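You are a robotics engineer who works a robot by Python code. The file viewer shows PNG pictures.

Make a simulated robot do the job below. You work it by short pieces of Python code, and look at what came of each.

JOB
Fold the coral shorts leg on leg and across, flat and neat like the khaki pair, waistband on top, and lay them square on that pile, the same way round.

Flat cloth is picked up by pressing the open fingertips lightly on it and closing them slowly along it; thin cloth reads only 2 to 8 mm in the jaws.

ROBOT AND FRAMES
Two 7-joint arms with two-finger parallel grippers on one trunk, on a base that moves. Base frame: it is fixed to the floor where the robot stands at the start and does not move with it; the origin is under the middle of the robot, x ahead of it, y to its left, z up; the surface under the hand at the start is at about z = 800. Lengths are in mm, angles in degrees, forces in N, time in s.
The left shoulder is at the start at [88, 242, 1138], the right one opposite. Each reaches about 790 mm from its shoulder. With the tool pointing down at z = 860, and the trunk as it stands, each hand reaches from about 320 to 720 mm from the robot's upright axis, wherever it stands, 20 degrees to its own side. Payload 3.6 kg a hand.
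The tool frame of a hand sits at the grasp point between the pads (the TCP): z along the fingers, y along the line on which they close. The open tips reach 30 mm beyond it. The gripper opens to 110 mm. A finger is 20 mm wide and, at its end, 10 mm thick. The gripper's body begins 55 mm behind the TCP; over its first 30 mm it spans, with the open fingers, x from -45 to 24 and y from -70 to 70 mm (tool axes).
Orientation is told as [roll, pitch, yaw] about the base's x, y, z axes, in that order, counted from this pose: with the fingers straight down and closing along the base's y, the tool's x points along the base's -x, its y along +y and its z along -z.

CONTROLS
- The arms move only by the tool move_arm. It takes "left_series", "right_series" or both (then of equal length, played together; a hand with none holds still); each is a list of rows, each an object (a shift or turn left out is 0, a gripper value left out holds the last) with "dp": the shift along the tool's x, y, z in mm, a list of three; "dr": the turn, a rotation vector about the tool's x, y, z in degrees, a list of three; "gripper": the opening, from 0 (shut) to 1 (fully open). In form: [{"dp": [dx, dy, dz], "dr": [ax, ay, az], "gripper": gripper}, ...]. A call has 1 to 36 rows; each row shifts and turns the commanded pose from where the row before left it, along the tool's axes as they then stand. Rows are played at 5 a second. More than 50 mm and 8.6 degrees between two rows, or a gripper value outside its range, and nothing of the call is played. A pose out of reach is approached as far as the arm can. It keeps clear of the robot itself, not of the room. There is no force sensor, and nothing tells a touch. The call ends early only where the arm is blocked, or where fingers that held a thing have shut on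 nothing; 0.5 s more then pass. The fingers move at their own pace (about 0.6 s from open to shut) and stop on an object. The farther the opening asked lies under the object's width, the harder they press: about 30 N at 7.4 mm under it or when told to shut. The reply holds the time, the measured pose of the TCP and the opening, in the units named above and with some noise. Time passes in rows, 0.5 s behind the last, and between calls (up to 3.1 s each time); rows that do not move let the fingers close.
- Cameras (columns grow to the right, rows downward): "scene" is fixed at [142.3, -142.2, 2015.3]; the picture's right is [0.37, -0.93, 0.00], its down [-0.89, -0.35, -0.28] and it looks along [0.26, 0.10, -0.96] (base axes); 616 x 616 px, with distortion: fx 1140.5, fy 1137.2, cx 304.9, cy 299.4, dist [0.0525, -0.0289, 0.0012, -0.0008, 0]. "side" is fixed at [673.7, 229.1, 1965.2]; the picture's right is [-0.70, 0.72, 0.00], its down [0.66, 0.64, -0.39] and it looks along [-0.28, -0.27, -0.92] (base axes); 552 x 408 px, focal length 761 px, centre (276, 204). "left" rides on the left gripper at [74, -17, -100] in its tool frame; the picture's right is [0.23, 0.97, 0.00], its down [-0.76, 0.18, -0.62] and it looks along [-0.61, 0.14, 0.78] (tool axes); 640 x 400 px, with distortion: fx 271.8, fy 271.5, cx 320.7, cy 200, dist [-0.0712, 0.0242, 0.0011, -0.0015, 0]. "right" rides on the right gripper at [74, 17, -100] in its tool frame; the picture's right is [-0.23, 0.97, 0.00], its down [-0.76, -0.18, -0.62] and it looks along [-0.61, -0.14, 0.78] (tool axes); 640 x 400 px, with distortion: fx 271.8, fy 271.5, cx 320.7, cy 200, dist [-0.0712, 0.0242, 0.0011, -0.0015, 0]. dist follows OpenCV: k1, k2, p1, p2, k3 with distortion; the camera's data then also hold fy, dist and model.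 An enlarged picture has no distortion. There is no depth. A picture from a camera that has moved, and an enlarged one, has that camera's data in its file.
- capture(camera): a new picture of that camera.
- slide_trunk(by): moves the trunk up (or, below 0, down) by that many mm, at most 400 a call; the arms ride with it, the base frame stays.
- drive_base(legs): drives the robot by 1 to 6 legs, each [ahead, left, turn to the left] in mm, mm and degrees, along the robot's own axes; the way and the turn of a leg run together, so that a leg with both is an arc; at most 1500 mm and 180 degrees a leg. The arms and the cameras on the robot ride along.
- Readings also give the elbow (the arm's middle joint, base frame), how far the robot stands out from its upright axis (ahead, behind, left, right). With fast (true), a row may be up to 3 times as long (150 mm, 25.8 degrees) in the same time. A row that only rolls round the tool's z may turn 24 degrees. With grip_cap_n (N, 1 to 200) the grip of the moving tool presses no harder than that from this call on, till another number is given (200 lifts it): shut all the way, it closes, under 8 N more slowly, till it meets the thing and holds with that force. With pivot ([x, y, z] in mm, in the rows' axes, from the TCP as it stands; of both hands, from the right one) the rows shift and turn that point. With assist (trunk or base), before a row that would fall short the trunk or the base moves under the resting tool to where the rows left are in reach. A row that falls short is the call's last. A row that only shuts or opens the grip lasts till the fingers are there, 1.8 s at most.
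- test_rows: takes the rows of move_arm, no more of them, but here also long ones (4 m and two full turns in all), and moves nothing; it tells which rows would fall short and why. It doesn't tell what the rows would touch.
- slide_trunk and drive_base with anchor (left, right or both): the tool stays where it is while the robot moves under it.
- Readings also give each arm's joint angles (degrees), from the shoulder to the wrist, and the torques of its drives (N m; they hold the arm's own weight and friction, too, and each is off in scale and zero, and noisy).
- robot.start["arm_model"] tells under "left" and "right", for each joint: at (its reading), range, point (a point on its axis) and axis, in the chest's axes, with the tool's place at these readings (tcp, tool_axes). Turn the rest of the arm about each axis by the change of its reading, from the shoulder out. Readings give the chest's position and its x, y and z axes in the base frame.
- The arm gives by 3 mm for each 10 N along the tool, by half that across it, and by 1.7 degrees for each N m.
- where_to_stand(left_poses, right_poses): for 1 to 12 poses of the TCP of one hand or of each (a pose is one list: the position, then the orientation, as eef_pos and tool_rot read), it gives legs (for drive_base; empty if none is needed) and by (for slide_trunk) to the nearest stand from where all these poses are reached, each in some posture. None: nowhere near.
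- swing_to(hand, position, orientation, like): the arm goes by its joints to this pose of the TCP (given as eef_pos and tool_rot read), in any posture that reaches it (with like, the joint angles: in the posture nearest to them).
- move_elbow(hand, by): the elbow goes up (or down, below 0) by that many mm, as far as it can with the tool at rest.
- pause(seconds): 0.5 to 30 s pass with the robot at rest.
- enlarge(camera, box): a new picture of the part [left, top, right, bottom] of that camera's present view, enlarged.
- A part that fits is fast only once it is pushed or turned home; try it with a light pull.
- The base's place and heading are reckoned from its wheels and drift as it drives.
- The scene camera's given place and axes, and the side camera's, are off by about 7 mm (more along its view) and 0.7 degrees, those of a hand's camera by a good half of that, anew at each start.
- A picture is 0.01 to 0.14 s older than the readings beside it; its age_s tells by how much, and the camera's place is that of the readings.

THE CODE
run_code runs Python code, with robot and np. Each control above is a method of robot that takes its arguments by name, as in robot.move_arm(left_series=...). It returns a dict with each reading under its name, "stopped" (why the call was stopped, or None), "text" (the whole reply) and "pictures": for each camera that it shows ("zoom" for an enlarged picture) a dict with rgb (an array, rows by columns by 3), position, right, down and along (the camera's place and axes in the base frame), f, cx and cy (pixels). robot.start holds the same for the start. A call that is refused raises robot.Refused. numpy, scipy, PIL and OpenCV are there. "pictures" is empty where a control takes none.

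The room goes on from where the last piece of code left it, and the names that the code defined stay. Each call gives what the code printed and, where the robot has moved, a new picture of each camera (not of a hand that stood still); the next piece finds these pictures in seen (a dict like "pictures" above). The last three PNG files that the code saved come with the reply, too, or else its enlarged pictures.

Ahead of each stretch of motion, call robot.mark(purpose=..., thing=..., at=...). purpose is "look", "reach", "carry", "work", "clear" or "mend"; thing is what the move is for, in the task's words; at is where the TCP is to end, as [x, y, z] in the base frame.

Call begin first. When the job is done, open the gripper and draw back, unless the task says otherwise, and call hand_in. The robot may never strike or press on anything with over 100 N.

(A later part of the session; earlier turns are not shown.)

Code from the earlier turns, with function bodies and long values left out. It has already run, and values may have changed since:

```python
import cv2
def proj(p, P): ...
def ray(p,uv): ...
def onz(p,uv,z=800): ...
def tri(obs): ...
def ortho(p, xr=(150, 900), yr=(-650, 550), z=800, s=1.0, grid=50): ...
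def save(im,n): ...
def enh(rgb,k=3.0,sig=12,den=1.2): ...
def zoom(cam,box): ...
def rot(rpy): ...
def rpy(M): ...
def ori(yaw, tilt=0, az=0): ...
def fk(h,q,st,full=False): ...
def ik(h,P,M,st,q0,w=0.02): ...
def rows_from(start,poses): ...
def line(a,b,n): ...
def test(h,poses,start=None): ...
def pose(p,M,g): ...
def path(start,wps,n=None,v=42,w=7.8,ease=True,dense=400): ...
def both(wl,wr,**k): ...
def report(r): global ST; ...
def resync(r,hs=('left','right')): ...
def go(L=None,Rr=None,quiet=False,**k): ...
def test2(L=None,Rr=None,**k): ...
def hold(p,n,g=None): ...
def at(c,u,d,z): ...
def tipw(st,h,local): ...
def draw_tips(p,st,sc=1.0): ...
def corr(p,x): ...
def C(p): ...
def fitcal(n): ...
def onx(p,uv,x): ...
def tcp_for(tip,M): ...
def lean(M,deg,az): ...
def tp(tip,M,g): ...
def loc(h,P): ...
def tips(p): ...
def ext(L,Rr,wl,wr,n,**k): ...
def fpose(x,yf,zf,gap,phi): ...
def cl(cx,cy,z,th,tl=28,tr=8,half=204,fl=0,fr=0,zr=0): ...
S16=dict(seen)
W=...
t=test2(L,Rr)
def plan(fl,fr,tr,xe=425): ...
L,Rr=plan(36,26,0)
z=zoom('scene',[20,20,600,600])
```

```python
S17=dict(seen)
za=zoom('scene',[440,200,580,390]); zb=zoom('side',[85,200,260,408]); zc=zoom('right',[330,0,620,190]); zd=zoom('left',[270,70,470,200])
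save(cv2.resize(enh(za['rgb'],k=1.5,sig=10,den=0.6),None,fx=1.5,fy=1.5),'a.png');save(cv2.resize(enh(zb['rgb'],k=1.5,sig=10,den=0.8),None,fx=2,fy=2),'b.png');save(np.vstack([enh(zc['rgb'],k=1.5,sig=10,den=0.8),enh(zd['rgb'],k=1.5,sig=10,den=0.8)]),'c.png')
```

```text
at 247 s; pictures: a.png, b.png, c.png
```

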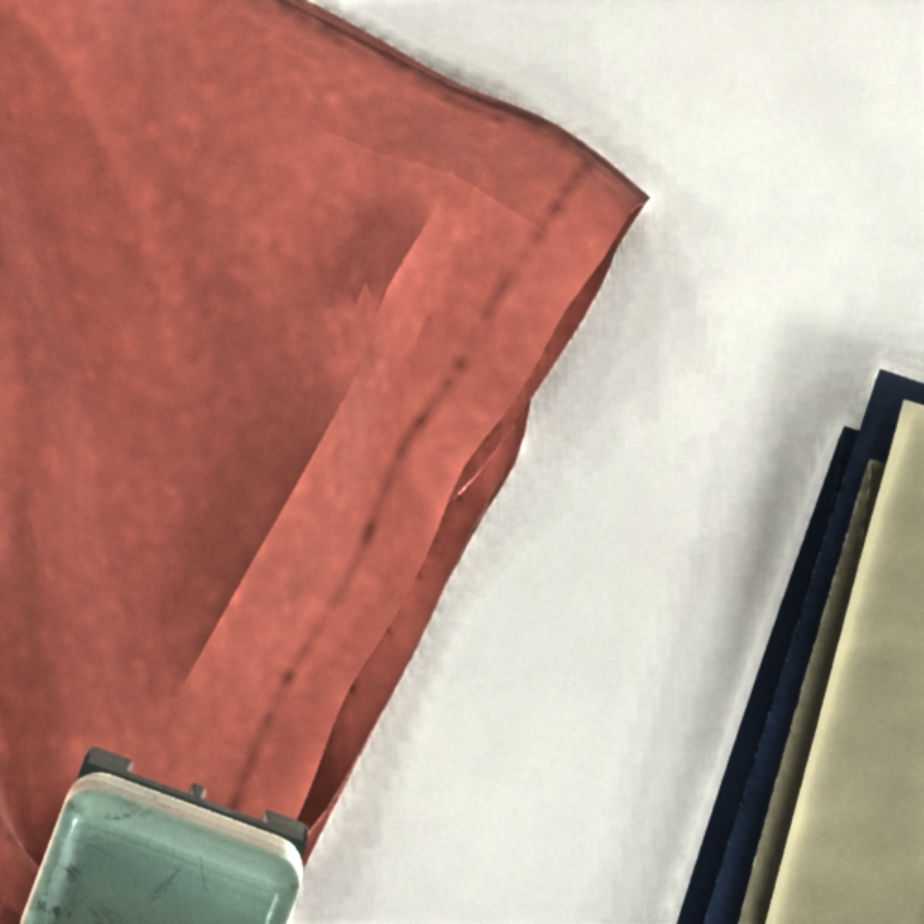

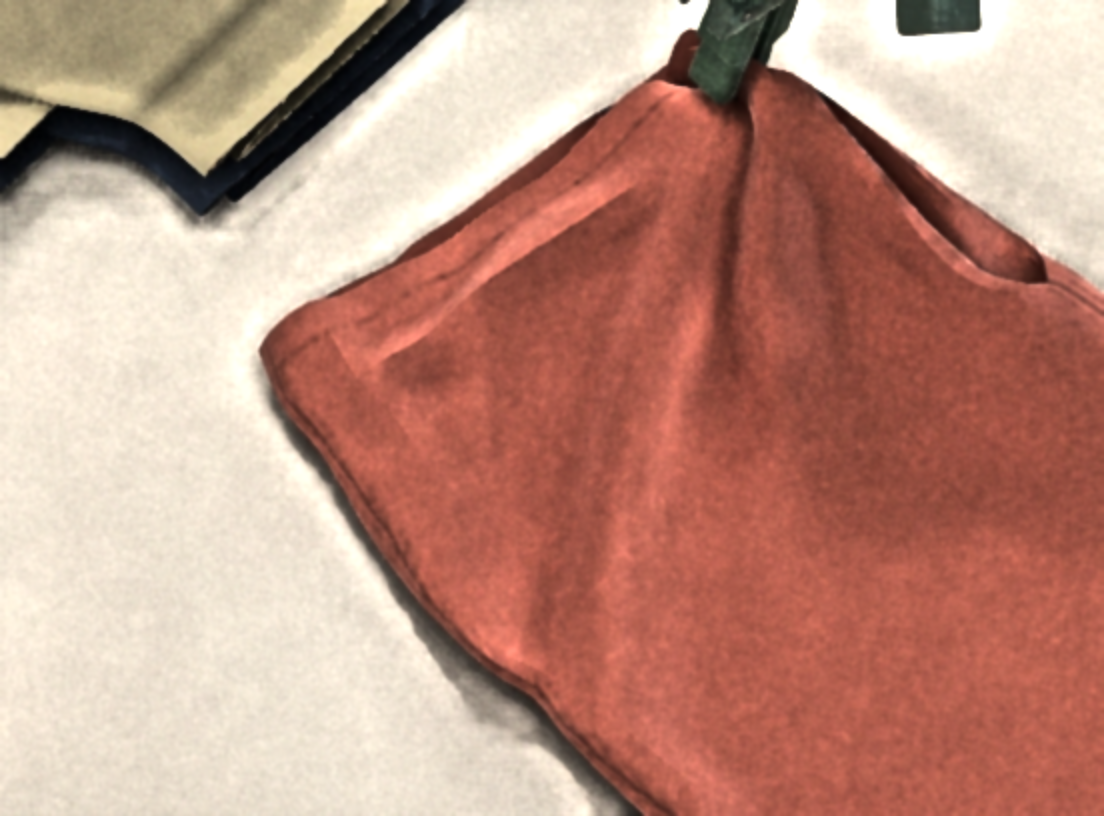

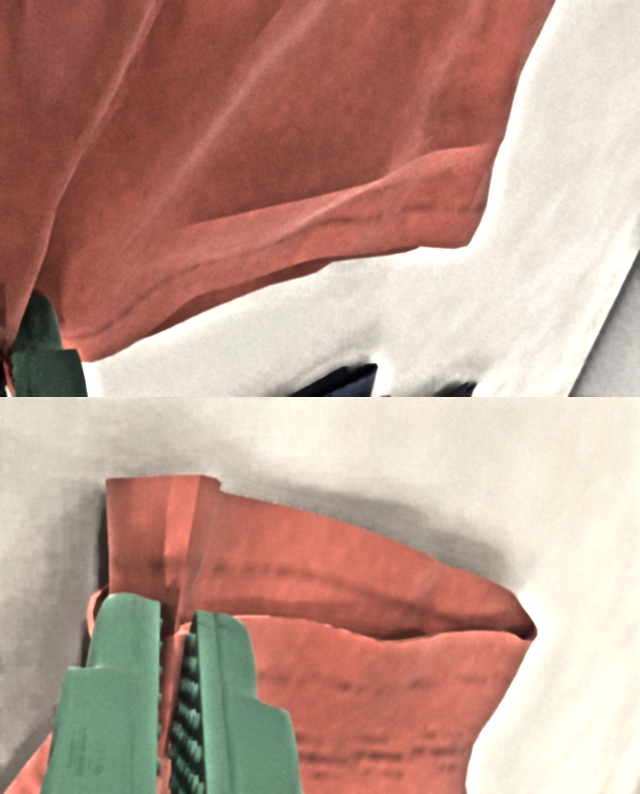

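```python
print('corner',tri([(C(za),(648/1.5,200/1.5)),(C(zb),(260/2,350/2))]), tri([(C(za),(648/1.5,200/1.5)),(C(zb),(260/2,350/2)),(zc,(468,245))]))
ze=zoom('scene',[330,130,470,230]); zf=zoom('side',[130,330,230,408]); zg=zoom('scene',[90,110,260,280])
save(enh(ze['rgb'],k=1.5,sig=10,den=0.6),'a.png'); save(enh(zf['rgb'],k=1.5,sig=10,den=0.8),'b.png'); save(enh(zg['rgb'],k=1.5,sig=10,den=0.6),'c.png')
print('waist corner', onz(zd,(535,635-397),810).round(1), tri([(zd,(535,635-397)),(C(S17['scene']),(141,134))]))
```

```text
corner (array([ 631.2, -212.8,  806.8]), array([0.3, 0.3])) (array([ 628.4, -210. ,  825.2]), array([4.7, 5.2, 3.6]))
waist corner [[594.5 254.6 810. ]] (array([589.2, 257.6, 813.8]), array([2.8, 2.8]))
at 247 s; pictures: a.png, b.png, c.png
```

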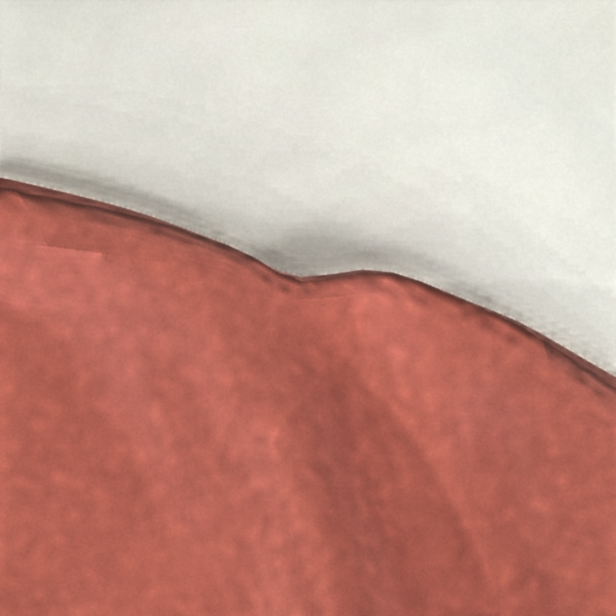

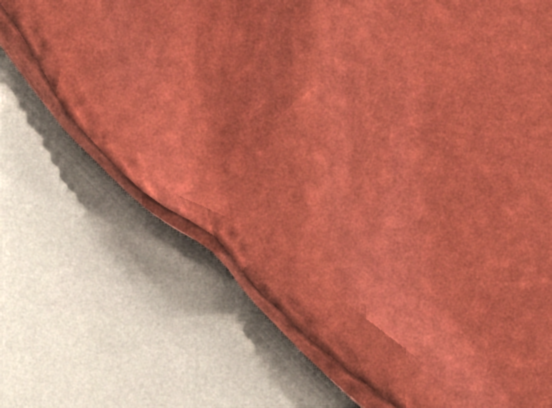

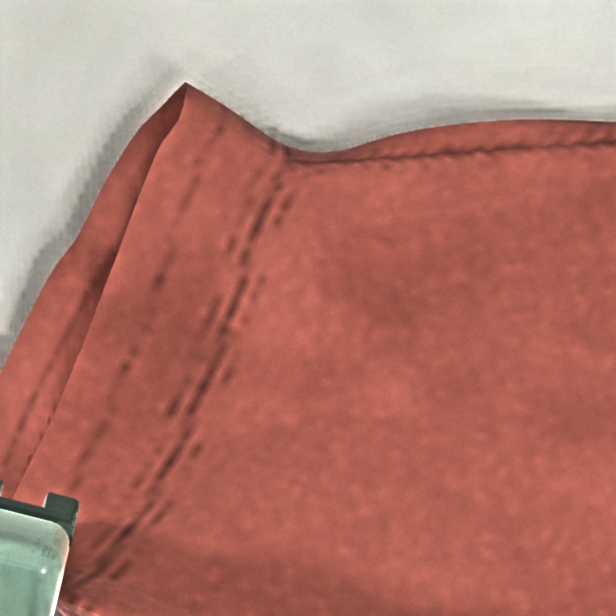

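```python
sc=C(S16['scene']); rc=S16['right']; sd=C(S16['side']); lc=S16['left']
im=cv2.resize(rc['rgb'][0:200,180:400],None,fx=4,fy=4,interpolation=cv2.INTER_CUBIC).copy()
im2=cv2.resize(lc['rgb'][60:230,210:380],None,fx=4.7,fy=4.7,interpolation=cv2.INTER_CUBIC).copy()
for z in range(840,1041,20):
    P=onz(sc,(541,263),z)[0]; q=(proj(rc,P)[0]-[180,0])*4+1.5
    cv2.circle(im,(int(q[0]),int(q[1])),3,(255,255,0),-1); cv2.putText(im,str(z),(int(q[0])+5,int(q[1])+4),0,0.4,(255,255,0),1)
    print(z,P.round(0))
for z in range(900,1081,20):
    P=onz(sc,(100,76),z)[0]; q=(proj(lc,P)[0]-[210,60])*4.7+2
    cv2.circle(im2,(int(q[0]),int(q[1])),3,(255,255,0),-1); cv2.putText(im2,str(z),(int(q[0])+5,int(q[1])+4),0,0.4,(255,255,0),1)
save(im,'a.png'); save(im2,'b.png')
```

```text
840 [ 591. -211.  840.]
860 [ 584. -209.  860.]
880 [ 576. -208.  880.]
900 [ 569. -207.  900.]
920 [ 561. -206.  920.]
940 [ 553. -204.  940.]
960 [ 546. -203.  960.]
980 [ 538. -202.  980.]
1000 [ 531. -200. 1000.]
1020 [ 523. -199. 1020.]
1040 [ 516. -198. 1040.]
at 247 s; pictures: a.png, b.png
```

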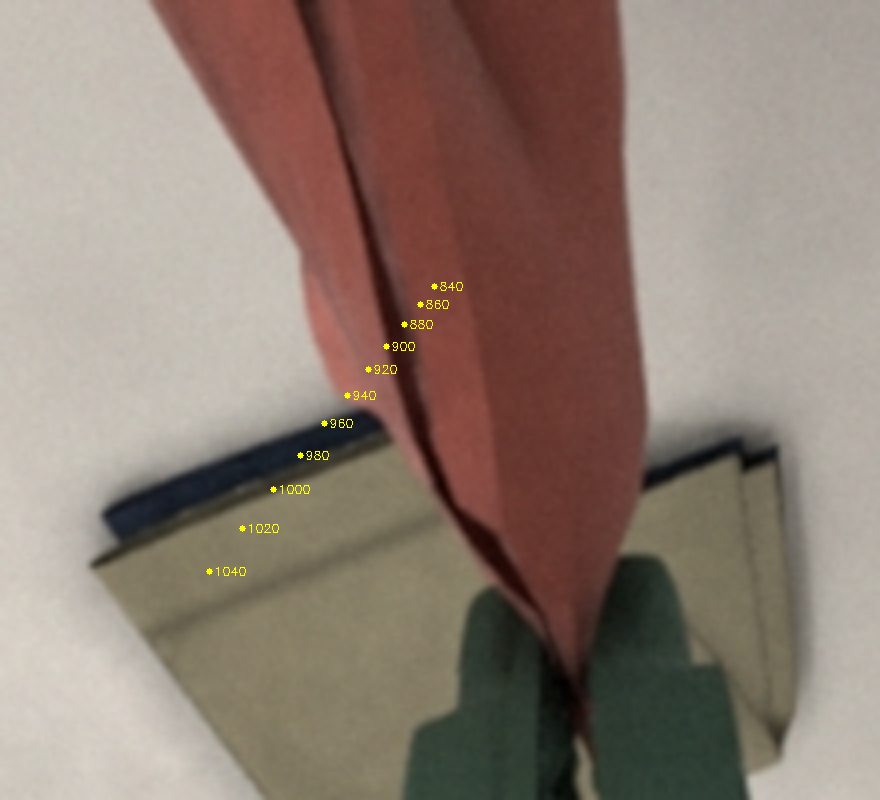

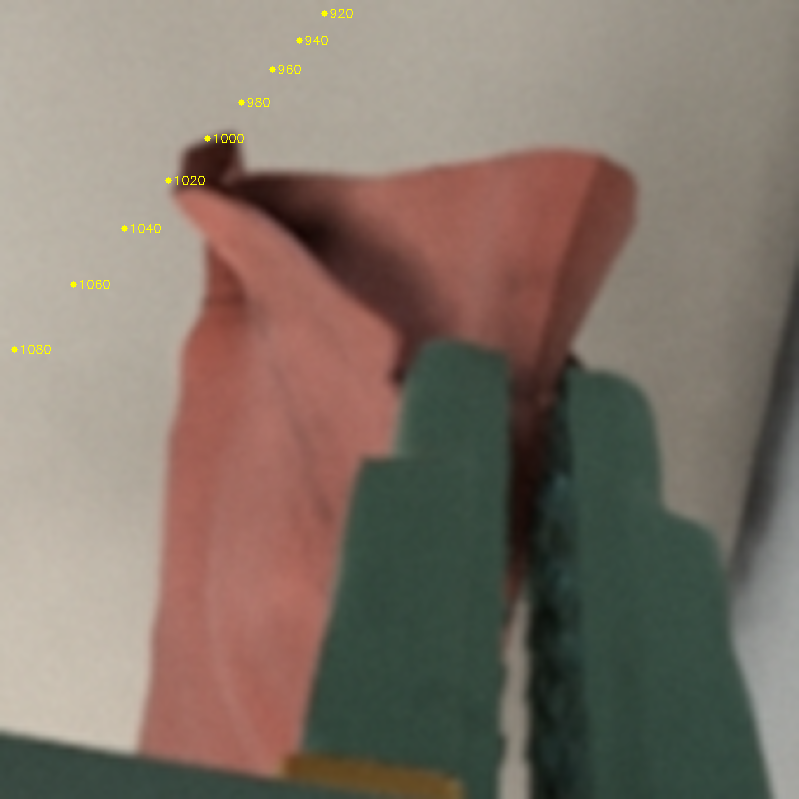

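```python
P={}
for c in ['scene','side','left','right']:
    r=robot.capture(camera=c)
    P[c]=r['pictures'][c]
from PIL import Image
save(P['scene']['rgb'],'a.png'); save(P['side']['rgb'],'b.png'); save(P['right']['rgb'],'c.png')
print(r['text'])
```

```text
taken
at 247 s; pictures: a.png, b.png, c.png
```

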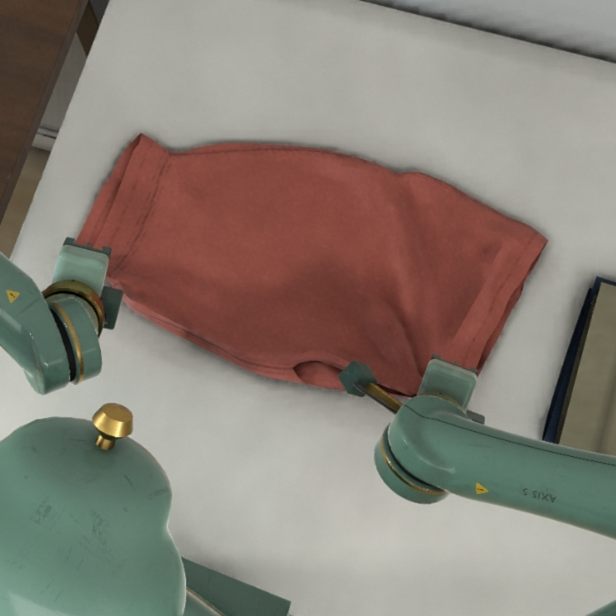

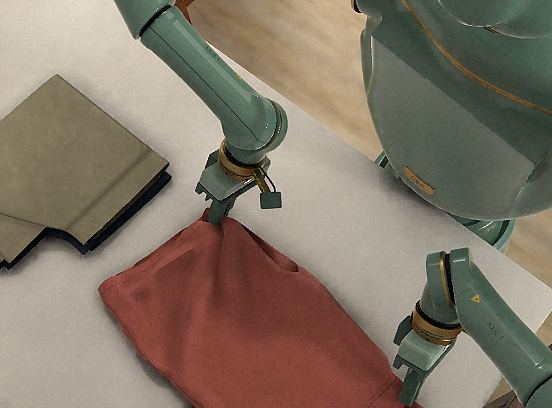

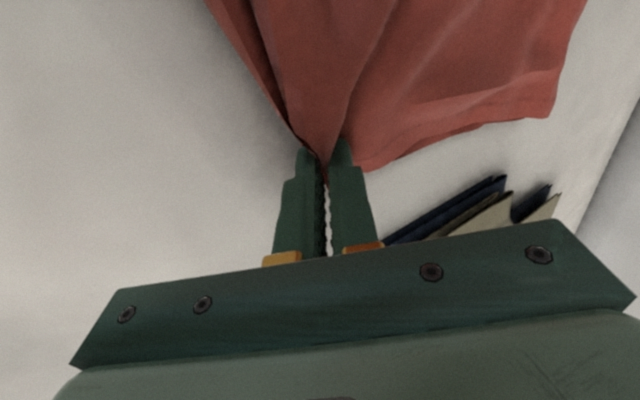

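```python
z1=zoom('scene',(400,150,600,350)); z2=zoom('side',(80,230,240,390)); z3=zoom('right',(340,30,600,200))
save(enh(z1['rgb']),'a.png'); save(enh(z2['rgb']),'b.png'); save(enh(z3['rgb']),'c.png')
```

```text
at 247 s; pictures: a.png, b.png, c.png
```

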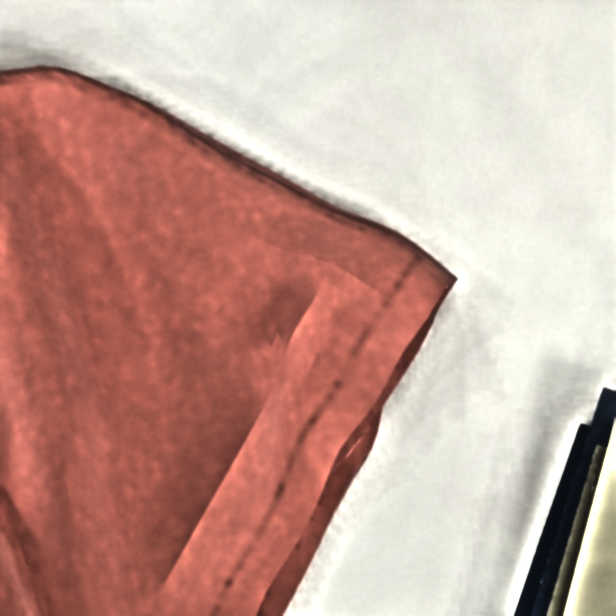

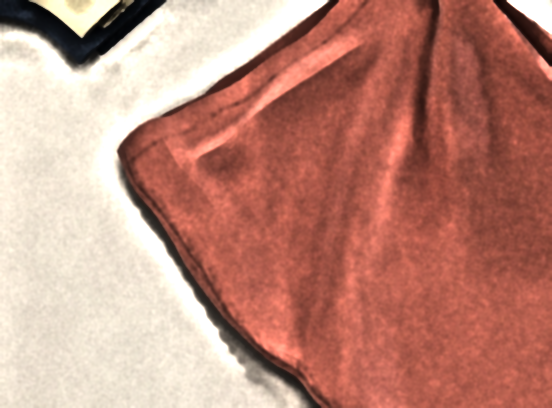

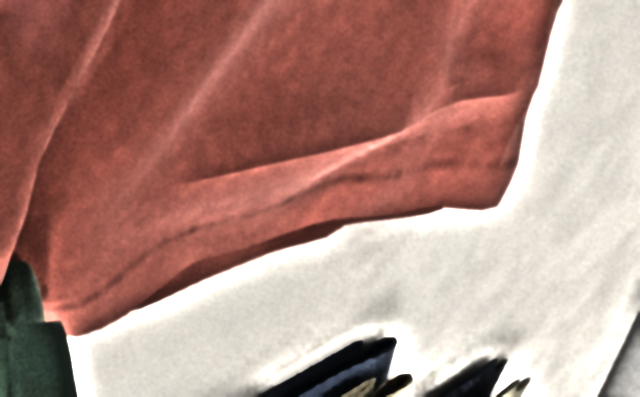

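```python
def avgzoom(cam,box,n=6):
    ps=[zoom(cam,box) for _ in range(n)]
    p=dict(ps[0]); p['rgb']=np.mean([q['rgb'].astype(np.float32) for q in ps],0)
    return C(p) if cam in('scene','side') else p
def boxfor(cam,pts,m=6,aspect=None):
    uv=proj(C(P[cam]) if cam in('scene','side') else P[cam],pts)
    l,t=uv.min(0)-m; r_,b=uv.max(0)+m
    H,W=P[cam]['rgb'].shape[:2]
    return (max(0,l),max(0,t),min(W,r_),min(H,b))
reg=np.array([[x,y,z] for x in (500,660) for y in (-225,-70) for z in (800,830)])
b1=boxfor('scene',reg); b2=boxfor('side',reg); print(b1,b2)
A=avgzoom('scene',b1,10); B=avgzoom('side',b2,10)
print(A['rgb'].shape,B['rgb'].shape,A['f'],B['f'])
oa=ortho(A,(500,660),(-225,-70),812,4,0); ob=ortho(B,(500,660),(-225,-70),812,4,0)
def hp(im,s1=1.5,s2=10):
    g=im[...,0].astype(np.float32); g=np.log(g+5)
    return cv2.GaussianBlur(g,(0,0),s1)-cv2.GaussianBlur(g,(0,0),s2)
va=np.clip(128+hp(oa)*2500,0,255).astype(np.uint8); vb=np.clip(128+hp(ob)*2500,0,255).astype(np.uint8)
save(np.hstack([va,vb]),'a.png'); save(np.hstack([oa,ob]).clip(0,255).astype(np.uint8),'b.png')
```

```text
(np.float64(380.371938706192), np.float64(162.7749802184517), np.float64(577.2544377477025), np.float64(359.76491491681554)) (np.float64(69.54047977044428), np.float64(217.48780736102663), np.float64(227.56378120466636), np.float64(373.1538618695646))
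(616, 616, 3) (408, 552, 3) 3557.6 1991.2
at 247 s; pictures: a.png, b.png
```

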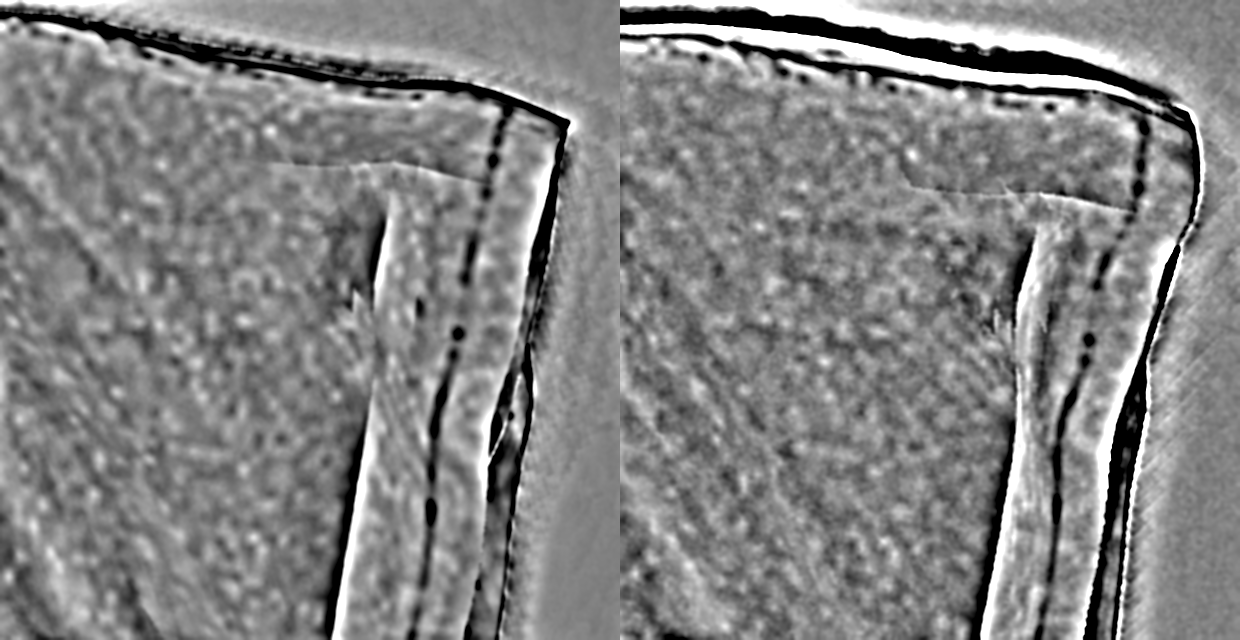

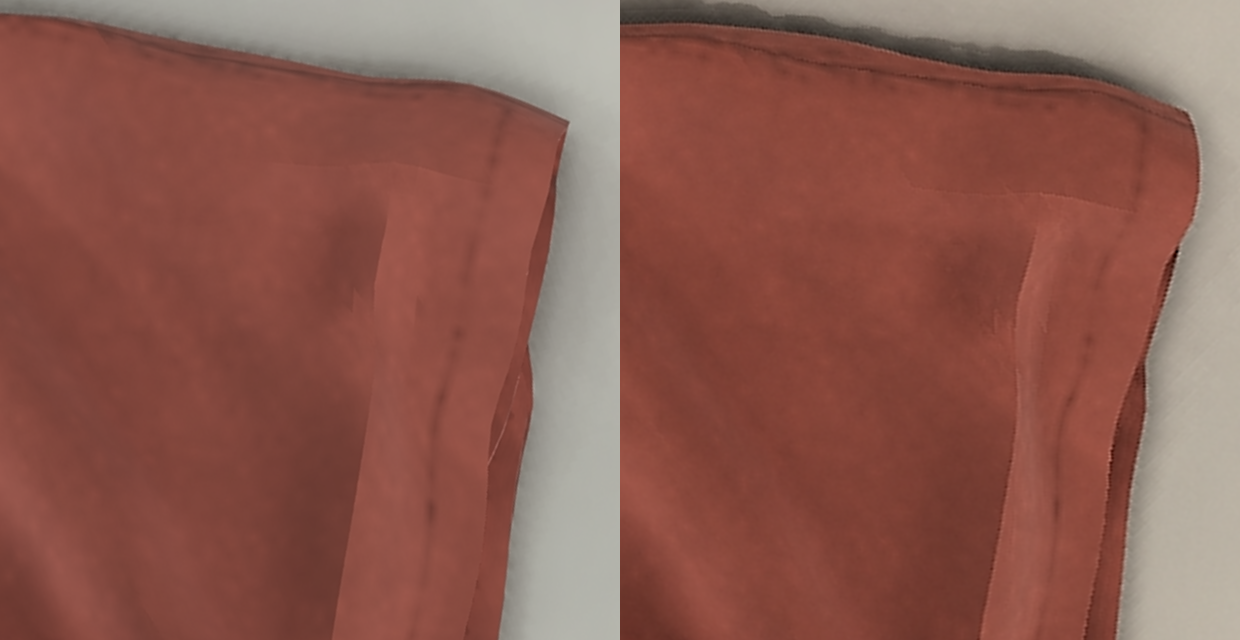

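```python
def heightmap(A,B,xr,yr,zs=np.arange(796,850,1.0),s=2,win=7,offs=(-2,-1,0,1,2)):
    best=None
    e=np.array(B['position'][:2])-np.array(A['position'][:2]); e/=np.linalg.norm(e); nrm=np.array([-e[1],e[0]])
    res=[]
    for o in offs:
        vol=[]
        for z in zs:
            a=hp(ortho(A,xr,yr,z,s,0),0.8,4); 
            Bq=dict(B); Bq['position']=np.array(B['position'])+np.r_[nrm*o,0]
            b=hp(ortho(Bq,xr,yr,z,s,0),0.8,4)
            a=np.clip(a,-.03,.03); b=np.clip(b,-.03,.03)
            G=lambda x:cv2.GaussianBlur(x,(0,0),win)
            vol.append(G(a*b)/np.sqrt(G(a*a)*G(b*b)+1e-12))
        vol=np.array(vol); res.append((np.nanmedian(vol.max(0)),o,vol))
    print([(round(float(x[0]),2),x[1]) for x in res])
    _,o,vol=max(res,key=lambda x:x[0])
    return zs[vol.argmax(0)],vol.max(0),o
H,Q,o=heightmap(A,B,(500,660),(-225,-70))
def showH(H,Q,xr,yr,s=2,lo=798,hi=838,thr=0.35,up=2):
    im=cv2.applyColorMap(np.clip((H-lo)/(hi-lo)*255,0,255).astype(np.uint8),cv2.COLORMAP_TURBO)[...,::-1].copy(); im[Q<thr]=0
    return cv2.resize(im,None,fx=up,fy=up,interpolation=cv2.INTER_NEAREST)
save(showH(H,Q,(500,660),(-225,-70)),'a.png')
for x in range(650,500,-10):
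    print(x,[int(H[int((660-x)*2),int((-70-y)*2)]) if Q[int((660-x)*2),int((-70-y)*2)]>0.35 else None for y in range(-80,-220,-15)])
```

```text
[(0.38, -2), (0.39, -1), (0.48, 0), (0.65, 1), (0.65, 2)]
650 [815, 809, 804, 800, 806, 805, 807, 801, 810, 796]
640 [825, 825, 823, None, None, 800, 799, 802, 803, 800]
630 [821, 826, 827, 826, 822, 820, 819, 819, 820, 811]
620 [817, 823, 826, 827, 826, 825, None, 826, None, 815]
610 [814, 819, 825, 824, 827, 830, 832, 829, None, 831]
600 [814, 816, 820, 821, 820, 822, 827, None, 821, None]
590 [814, 812, 817, 821, 820, 823, 826, 818, 817, 814]
580 [834, 812, 813, 819, 821, 824, 813, 817, 815, 813]
570 [822, 813, 813, 815, 822, 826, 815, 816, 813, 808]
560 [827, 814, 813, 815, 820, 826, 815, 814, None, 801]
550 [830, 818, 814, 815, 818, 827, None, 811, 804, 797]
540 [829, 826, 817, 815, 819, 828, 813, 809, 804, 798]
530 [826, 830, 819, 816, 819, 827, 813, 809, 804, 798]
520 [816, 830, 826, 816, 818, 827, 846, 808, 805, 798]
510 [813, 828, 829, 818, 818, 826, 813, 808, 805, None]
at 247 s; pictures: a.png
```

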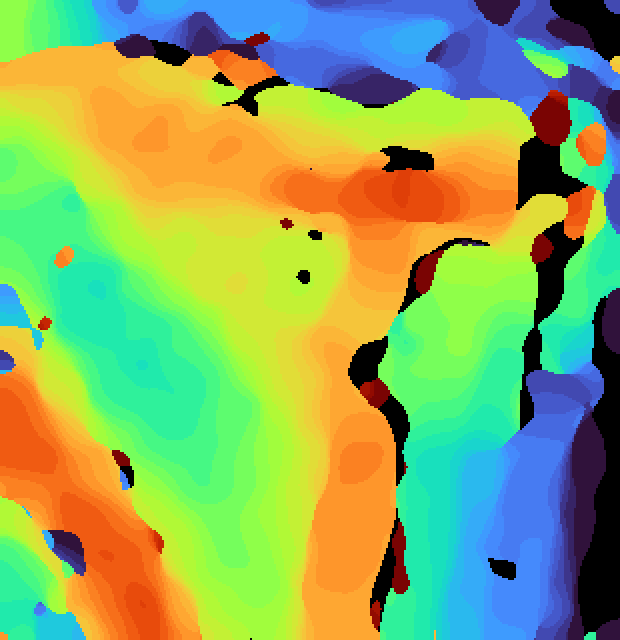

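```python
def fullmap(xr,yr,tile=(150,160),n=6,zs=np.arange(794,860,1.0),offs=(1.5,),win=6):
    s=2; Hh=np.zeros((int((xr[1]-xr[0])*s),int((yr[1]-yr[0])*s))); Qq=Hh.copy(); RGB=np.zeros(Hh.shape+(3,),np.uint8)
    for x0 in range(xr[0],xr[1],tile[0]):
        for y0 in range(yr[0],yr[1],tile[1]):
            x1=min(x0+tile[0],xr[1]); y1=min(y0+tile[1],yr[1]); m=10
            reg=np.array([[x,y,z] for x in (x0-m,x1+m) for y in (y0-m,y1+m) for z in (zs[0],zs[-1])])
            try:
                b1=boxfor('scene',reg,0); b2=boxfor('side',reg,0)
                A=avgzoom('scene',b1,n); B=avgzoom('side',b2,n)
            except Exception as e:
                print('skip',x0,y0,e); continue
            H,Q,o=heightmap(A,B,(x0-m,x1+m),(y0-m,y1+m),zs=zs,offs=offs,win=win)
            sl=(slice((xr[1]-x1)*s,(xr[1]-x0)*s),slice((yr[1]-y1)*s,(yr[1]-y0)*s))
            Hh[sl]=H[m*s:-m*s,m*s:-m*s]; Qq[sl]=Q[m*s:-m*s,m*s:-m*s]
            RGB[sl]=ortho(A,(x0,x1),(y0,y1),815,s,0).clip(0,255).astype(np.uint8)
    return Hh,Qq,RGB
XR=(370,670); YR=(-220,260)
Hh,Qq,RGB=fullmap(XR,YR)
save(showH(Hh,Qq,XR,YR,up=1,thr=0.4),'a.png'); save(RGB,'b.png')
```

```text
code90:16: RuntimeWarning: invalid value encountered in log
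  g=im[...,0].astype(np.float32); g=np.log(g+5)
[(0.57, 1.5)]
[(0.55, 1.5)]
[(0.49, 1.5)]
[(0.68, 1.5)]
[(0.76, 1.5)]
[(0.0, 1.5)]
at 247 s; pictures: a.png, b.png
```

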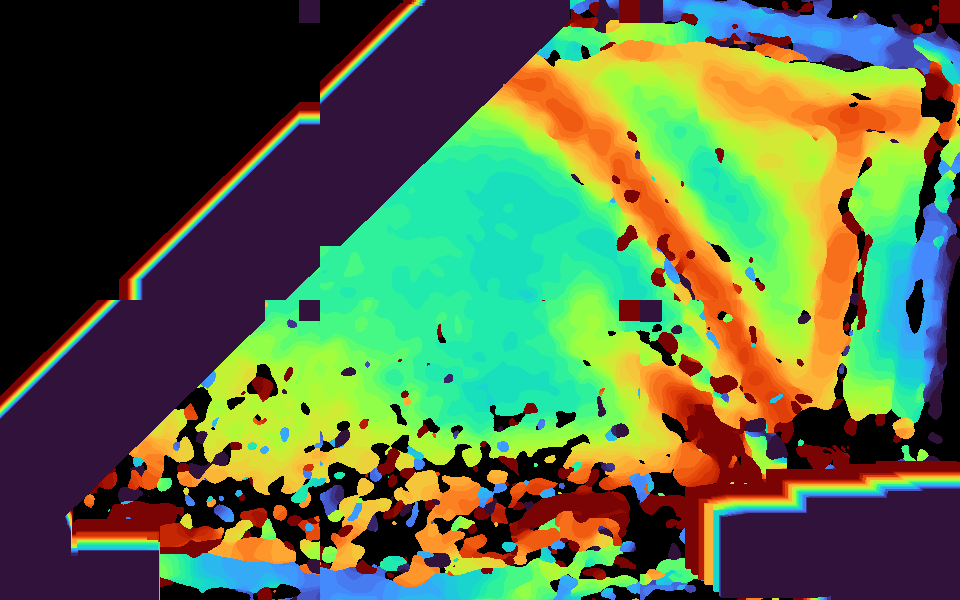

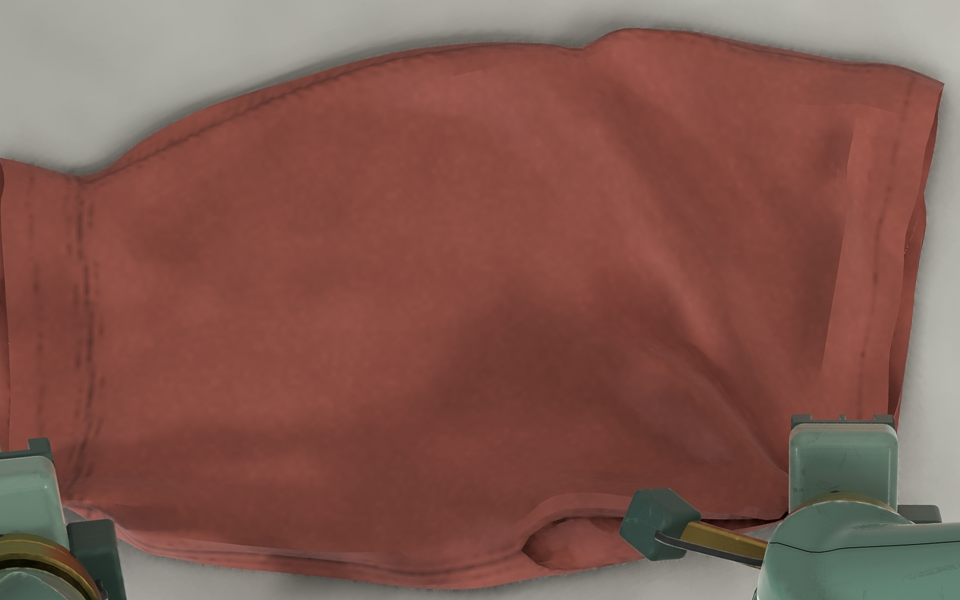

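```python
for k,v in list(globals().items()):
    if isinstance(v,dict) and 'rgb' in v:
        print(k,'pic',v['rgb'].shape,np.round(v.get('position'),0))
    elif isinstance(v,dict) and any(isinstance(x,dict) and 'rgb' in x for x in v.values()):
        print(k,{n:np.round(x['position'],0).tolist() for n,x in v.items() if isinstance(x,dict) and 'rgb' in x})
save(P['left']['rgb'],'a.png')
```

```text
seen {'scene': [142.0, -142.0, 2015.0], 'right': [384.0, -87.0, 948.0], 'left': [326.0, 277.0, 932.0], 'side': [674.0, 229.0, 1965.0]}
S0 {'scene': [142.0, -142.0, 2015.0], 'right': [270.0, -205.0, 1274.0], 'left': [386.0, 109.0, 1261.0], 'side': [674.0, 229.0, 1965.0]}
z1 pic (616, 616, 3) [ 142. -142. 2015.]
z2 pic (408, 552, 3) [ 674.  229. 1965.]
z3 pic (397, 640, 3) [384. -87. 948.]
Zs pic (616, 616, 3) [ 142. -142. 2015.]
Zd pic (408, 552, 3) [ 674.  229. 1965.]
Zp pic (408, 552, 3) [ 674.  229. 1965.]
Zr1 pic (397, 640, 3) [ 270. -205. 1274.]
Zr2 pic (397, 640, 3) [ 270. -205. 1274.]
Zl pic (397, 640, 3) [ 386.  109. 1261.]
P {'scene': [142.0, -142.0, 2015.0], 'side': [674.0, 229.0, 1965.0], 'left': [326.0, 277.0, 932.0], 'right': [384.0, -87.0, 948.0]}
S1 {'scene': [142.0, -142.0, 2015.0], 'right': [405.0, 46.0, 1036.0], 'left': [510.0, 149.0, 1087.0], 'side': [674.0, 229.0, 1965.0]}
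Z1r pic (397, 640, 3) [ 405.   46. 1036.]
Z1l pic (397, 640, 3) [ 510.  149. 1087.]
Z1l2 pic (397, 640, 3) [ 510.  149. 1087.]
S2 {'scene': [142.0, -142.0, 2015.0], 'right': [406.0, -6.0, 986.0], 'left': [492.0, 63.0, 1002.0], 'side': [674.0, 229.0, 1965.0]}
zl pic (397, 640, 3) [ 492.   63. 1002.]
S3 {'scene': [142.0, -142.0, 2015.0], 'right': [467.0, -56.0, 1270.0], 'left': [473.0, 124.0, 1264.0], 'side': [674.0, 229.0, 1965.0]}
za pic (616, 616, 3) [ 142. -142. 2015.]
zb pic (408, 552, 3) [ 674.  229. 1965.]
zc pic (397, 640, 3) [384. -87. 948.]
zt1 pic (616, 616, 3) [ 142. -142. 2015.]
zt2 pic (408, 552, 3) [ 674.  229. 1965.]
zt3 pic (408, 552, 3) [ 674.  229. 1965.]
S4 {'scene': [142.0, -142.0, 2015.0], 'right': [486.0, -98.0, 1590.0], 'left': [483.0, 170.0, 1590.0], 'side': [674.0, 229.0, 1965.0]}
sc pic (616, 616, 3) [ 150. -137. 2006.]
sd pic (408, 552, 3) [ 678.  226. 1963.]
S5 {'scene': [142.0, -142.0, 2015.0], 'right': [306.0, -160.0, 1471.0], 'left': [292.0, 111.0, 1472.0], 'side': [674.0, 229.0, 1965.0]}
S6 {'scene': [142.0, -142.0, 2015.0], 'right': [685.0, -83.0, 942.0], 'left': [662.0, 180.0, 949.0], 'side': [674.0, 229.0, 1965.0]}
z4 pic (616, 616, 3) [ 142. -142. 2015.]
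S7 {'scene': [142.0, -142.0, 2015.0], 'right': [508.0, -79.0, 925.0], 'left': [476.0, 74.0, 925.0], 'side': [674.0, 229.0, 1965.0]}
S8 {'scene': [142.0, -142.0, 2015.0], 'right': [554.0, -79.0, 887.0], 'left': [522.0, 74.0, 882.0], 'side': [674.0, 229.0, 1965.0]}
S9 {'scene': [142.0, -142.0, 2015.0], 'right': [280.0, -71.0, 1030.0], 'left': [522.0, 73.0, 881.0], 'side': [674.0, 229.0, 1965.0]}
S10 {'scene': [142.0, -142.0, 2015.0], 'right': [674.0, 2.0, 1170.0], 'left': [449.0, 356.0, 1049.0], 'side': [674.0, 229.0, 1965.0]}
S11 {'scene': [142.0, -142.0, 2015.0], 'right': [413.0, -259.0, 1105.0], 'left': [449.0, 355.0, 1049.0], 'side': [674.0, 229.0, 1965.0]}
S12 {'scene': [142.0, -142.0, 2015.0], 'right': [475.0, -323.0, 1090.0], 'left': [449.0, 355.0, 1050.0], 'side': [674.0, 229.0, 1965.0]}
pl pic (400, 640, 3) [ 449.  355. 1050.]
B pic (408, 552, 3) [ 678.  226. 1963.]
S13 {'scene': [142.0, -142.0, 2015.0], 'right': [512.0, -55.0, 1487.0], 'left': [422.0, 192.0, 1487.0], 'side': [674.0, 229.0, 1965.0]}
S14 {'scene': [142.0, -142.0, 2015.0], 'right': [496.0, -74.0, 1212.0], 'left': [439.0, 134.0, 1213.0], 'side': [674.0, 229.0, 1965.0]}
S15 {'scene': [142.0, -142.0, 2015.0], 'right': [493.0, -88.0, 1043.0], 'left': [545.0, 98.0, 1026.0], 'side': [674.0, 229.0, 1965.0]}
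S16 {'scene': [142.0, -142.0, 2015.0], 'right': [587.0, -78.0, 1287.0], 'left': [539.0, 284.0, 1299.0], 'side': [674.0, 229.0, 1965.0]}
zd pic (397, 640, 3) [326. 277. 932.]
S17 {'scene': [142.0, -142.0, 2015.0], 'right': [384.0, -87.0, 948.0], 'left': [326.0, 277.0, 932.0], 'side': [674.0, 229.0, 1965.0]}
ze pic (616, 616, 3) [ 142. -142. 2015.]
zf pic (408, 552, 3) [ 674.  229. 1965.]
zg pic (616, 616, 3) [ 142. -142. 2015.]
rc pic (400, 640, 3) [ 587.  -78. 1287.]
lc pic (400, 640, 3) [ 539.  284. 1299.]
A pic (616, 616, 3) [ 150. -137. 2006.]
at 247 s; pictures: a.png
```

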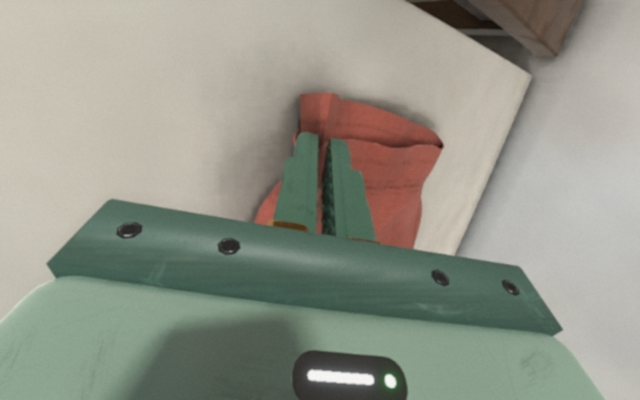

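```python
def up(im,k): return cv2.resize(im,None,fx=k,fy=k,interpolation=cv2.INTER_CUBIC)
save(np.hstack([up(S16['scene']['rgb'][100:500,100:600],1.5), cv2.resize(S16['side']['rgb'],(812,600))]),'a.png')
save(np.hstack([S16['left']['rgb'],S16['right']['rgb']]),'b.png')
save(np.hstack([ze['rgb'],zg['rgb']]),'c.png')
```

```text
at 247 s; pictures: a.png, b.png, c.png
```

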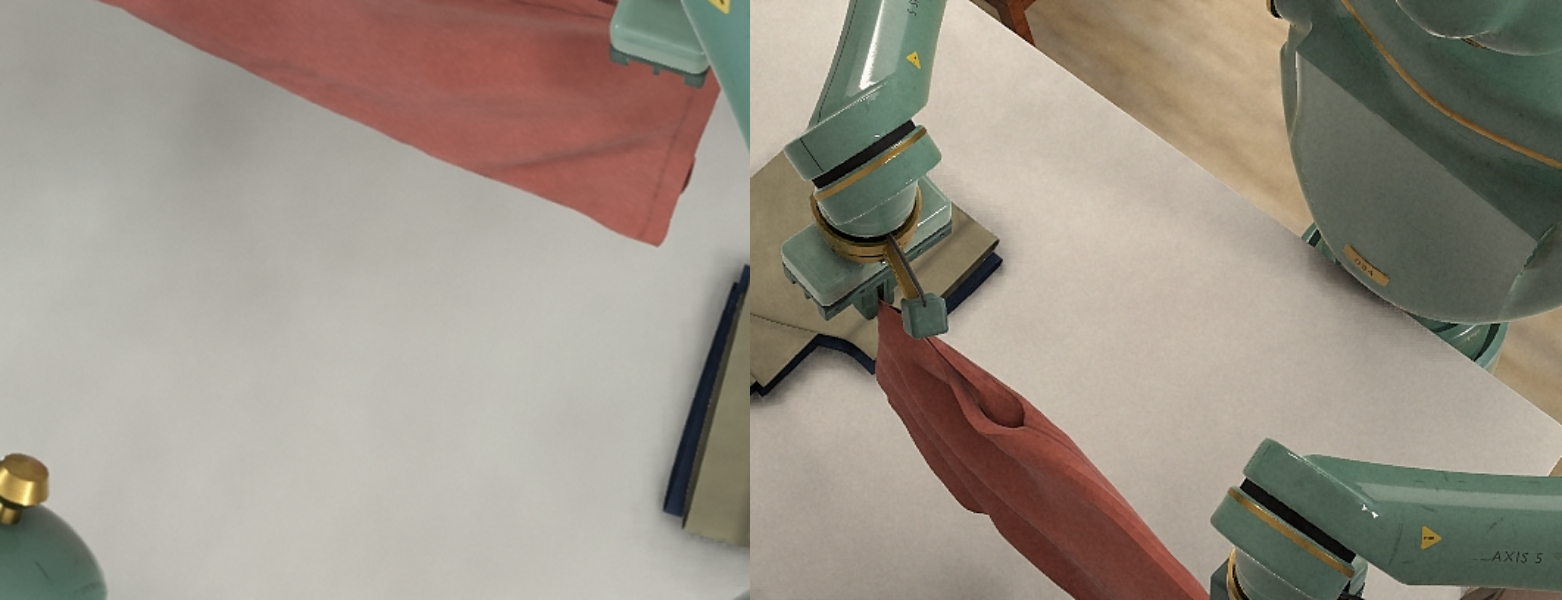

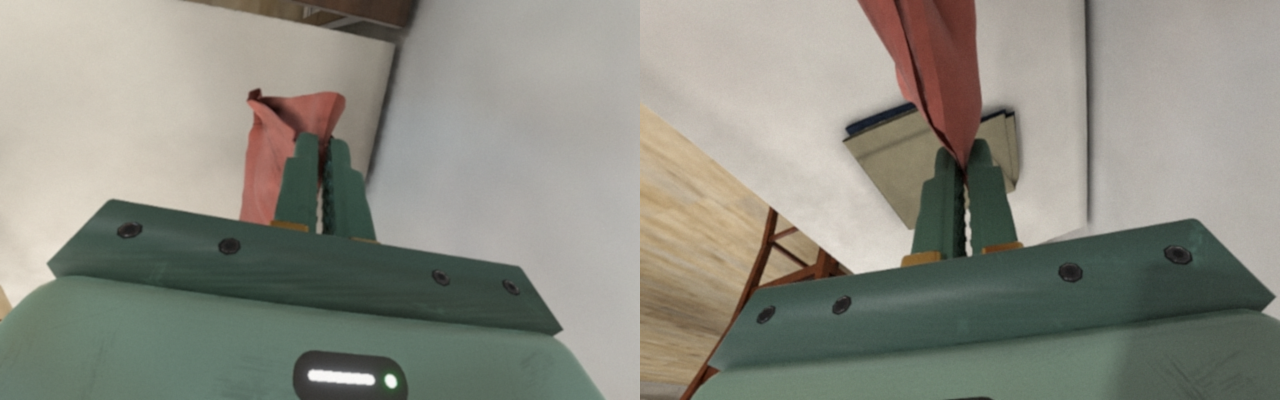

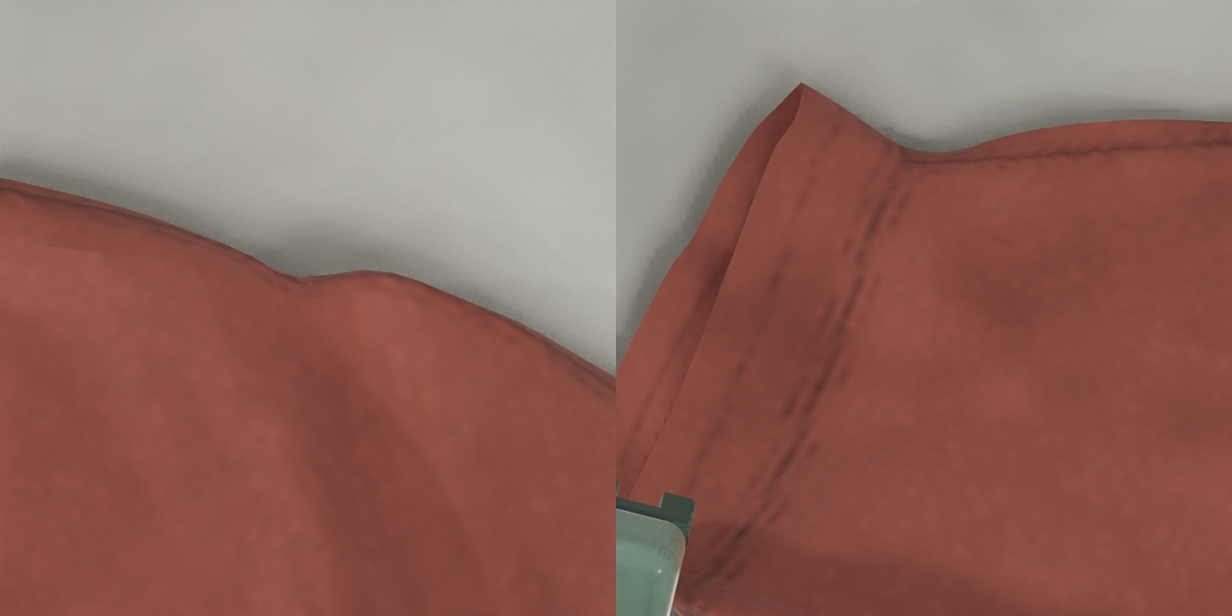

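```python
W=[cl(452,41,862,90,16,26,203,32,24),cl(525,41,937,90,15,15,203,25,22),cl(595,41,1008,90,14,6,203,20,18)]
L,Rr=both([w[0] for w in W],[w[1] for w in W],n=11)
t=test2(L,Rr); print(t)
if 'every row' in t:
    robot.mark(purpose='mend',thing='coral shorts: lower leg curled under',at=[float(v) for v in Rr[-1][0]])
    r=go(L,Rr)
```

```text
every row is in reach
t 249.9 stopped None
left [585.4, 236.1, 1034.5] [20.7, 13.1, -84.9] grip 5.0 | cmd [ 585.   236.7 1035.4] [ 20.6  13.1 -85.1] q [120.7, 34.2, -104.6, 96.3, 115.4, -106.6, 7.7] tq [16.09, -0.39, 6.86, -2.5, -0.57, -0.37, 0.07]
right [587.1, -159.6, 1034.9] [17.8, -5.6, -92.0] grip 4.3 | cmd [ 585.8 -158.9 1036.4] [ 18.1  -5.7 -91.9] q [121.9, 34.2, -105.6, 93.8, -120.9, 97.2, -60.1] tq [16.91, -0.89, 7.22, -2.56, -0.53, -0.23, 0.0]
chest [70.3, 32.1, 1142.4] [2.8, 34.9, -0.4] [-256.0, 507.0]
at 250 s; pictures: scene, right, left, side
```

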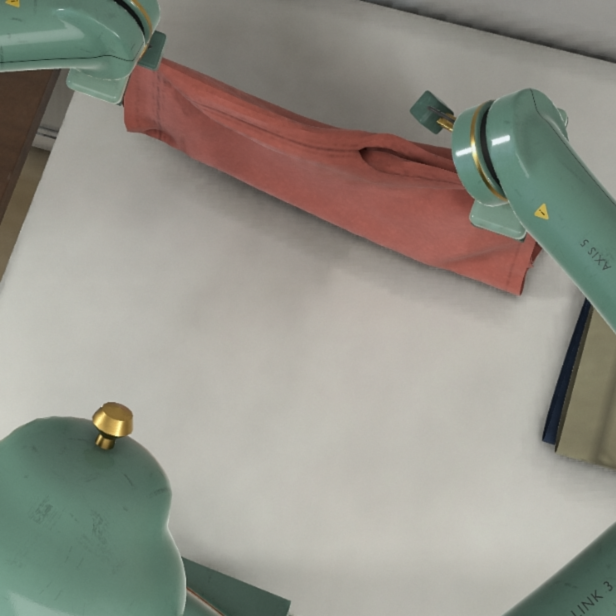

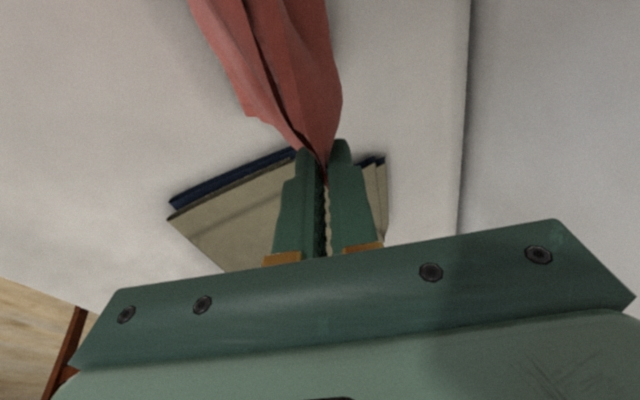

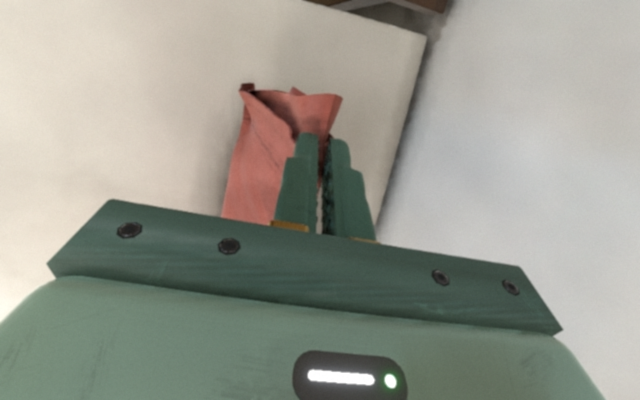

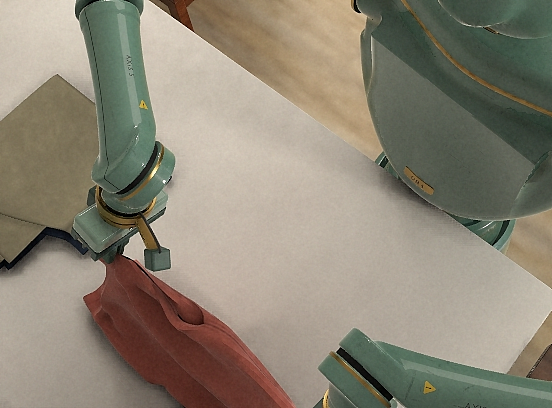

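```python
S18=dict(seen)
sc=C(S18['scene']); sd=C(S18['side'])
print('A hem corner', onz(sc,[(521,294)],803).round(0),'mid edge',onz(sc,[(380,243),(250,187)],803).round(0),'waist',onz(sc,[(128,131)],850).round(0))
print('B hem corner', onz(sd,[(83,297)],805).round(0), onz(sd,[(120,352),(160,392)],805).round(0))
z1=zoom('scene',(100,0,560,330)); z2=zoom('left',(190,60,390,230)); z3=zoom('right',(170,0,400,190))
save(enh(z1['rgb']),'a.png'); save(enh(z2['rgb']),'b.png'); save(enh(z3['rgb']),'c.png')
```

```text
A hem corner [[ 563. -203.  803.]] mid edge [[565. -39. 803.]
 [577. 122. 803.]] waist [[575. 263. 850.]]
B hem corner [[ 656. -221.  805.]] [[ 672. -114.  805.]
 [ 670.  -26.  805.]]
at 251 s; pictures: a.png, b.png, c.png
```

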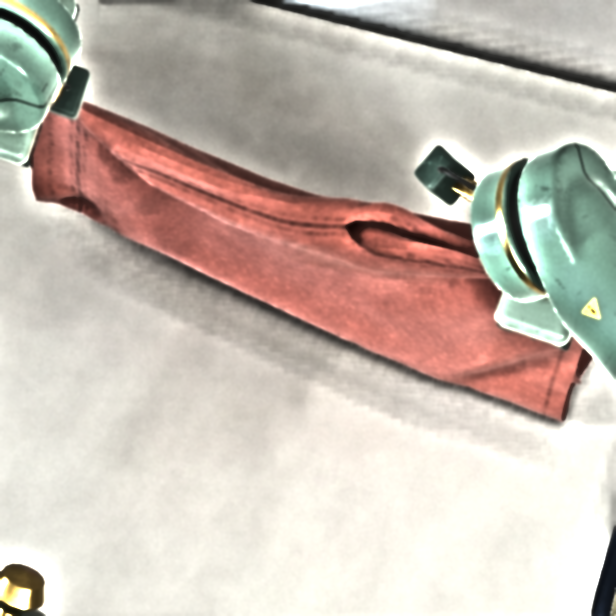

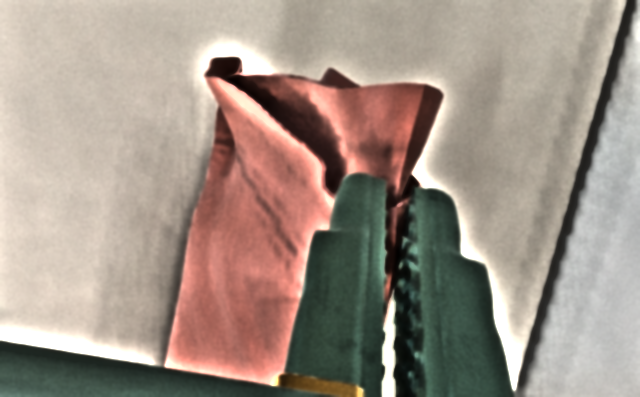

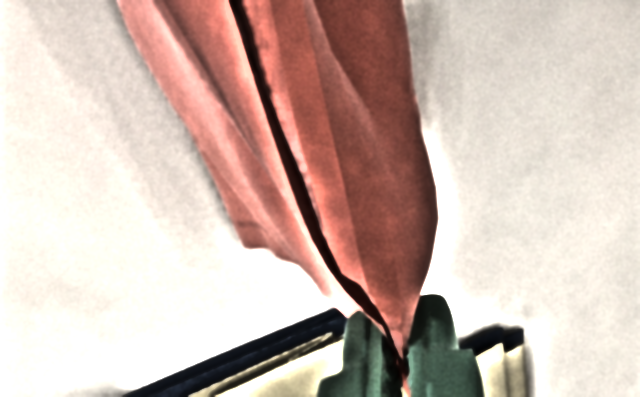

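```python
W=[cl(606,41,1105,90,14,6,203,20,18)]
L,Rr=both([w[0] for w in W],[w[1] for w in W],n=5)
t=test2(L,Rr); print(t)
if 'every row' in t:
    robot.mark(purpose='mend',thing='coral shorts: lower leg curled under',at=[float(v) for v in Rr[-1][0]])
    r=go(L,Rr)
```

```text
every row is in reach
t 252.5 stopped None
left [597.2, 236.0, 1131.6] [20.7, 13.1, -84.8] grip 5.0 | cmd [ 596.   236.7 1132.4] [ 20.6  13.1 -85.1] q [129.6, 30.4, -102.3, 85.7, 128.2, -115.6, 3.2] tq [15.29, -1.44, 6.53, -3.14, -0.65, -0.33, 0.07]
right [598.2, -159.6, 1132.5] [17.9, -5.6, -91.9] grip 4.3 | cmd [ 596.8 -158.9 1133.4] [ 18.1  -5.7 -91.9] q [131.7, 29.9, -105.1, 82.7, -115.1, 106.0, -72.9] tq [16.94, -0.72, 6.53, -3.03, -0.59, -0.23, 0.04]
chest [70.1, 32.3, 1142.5] [2.8, 34.9, -0.4] [-256.0, 507.0]
at 253 s; pictures: scene, right, left, side
```

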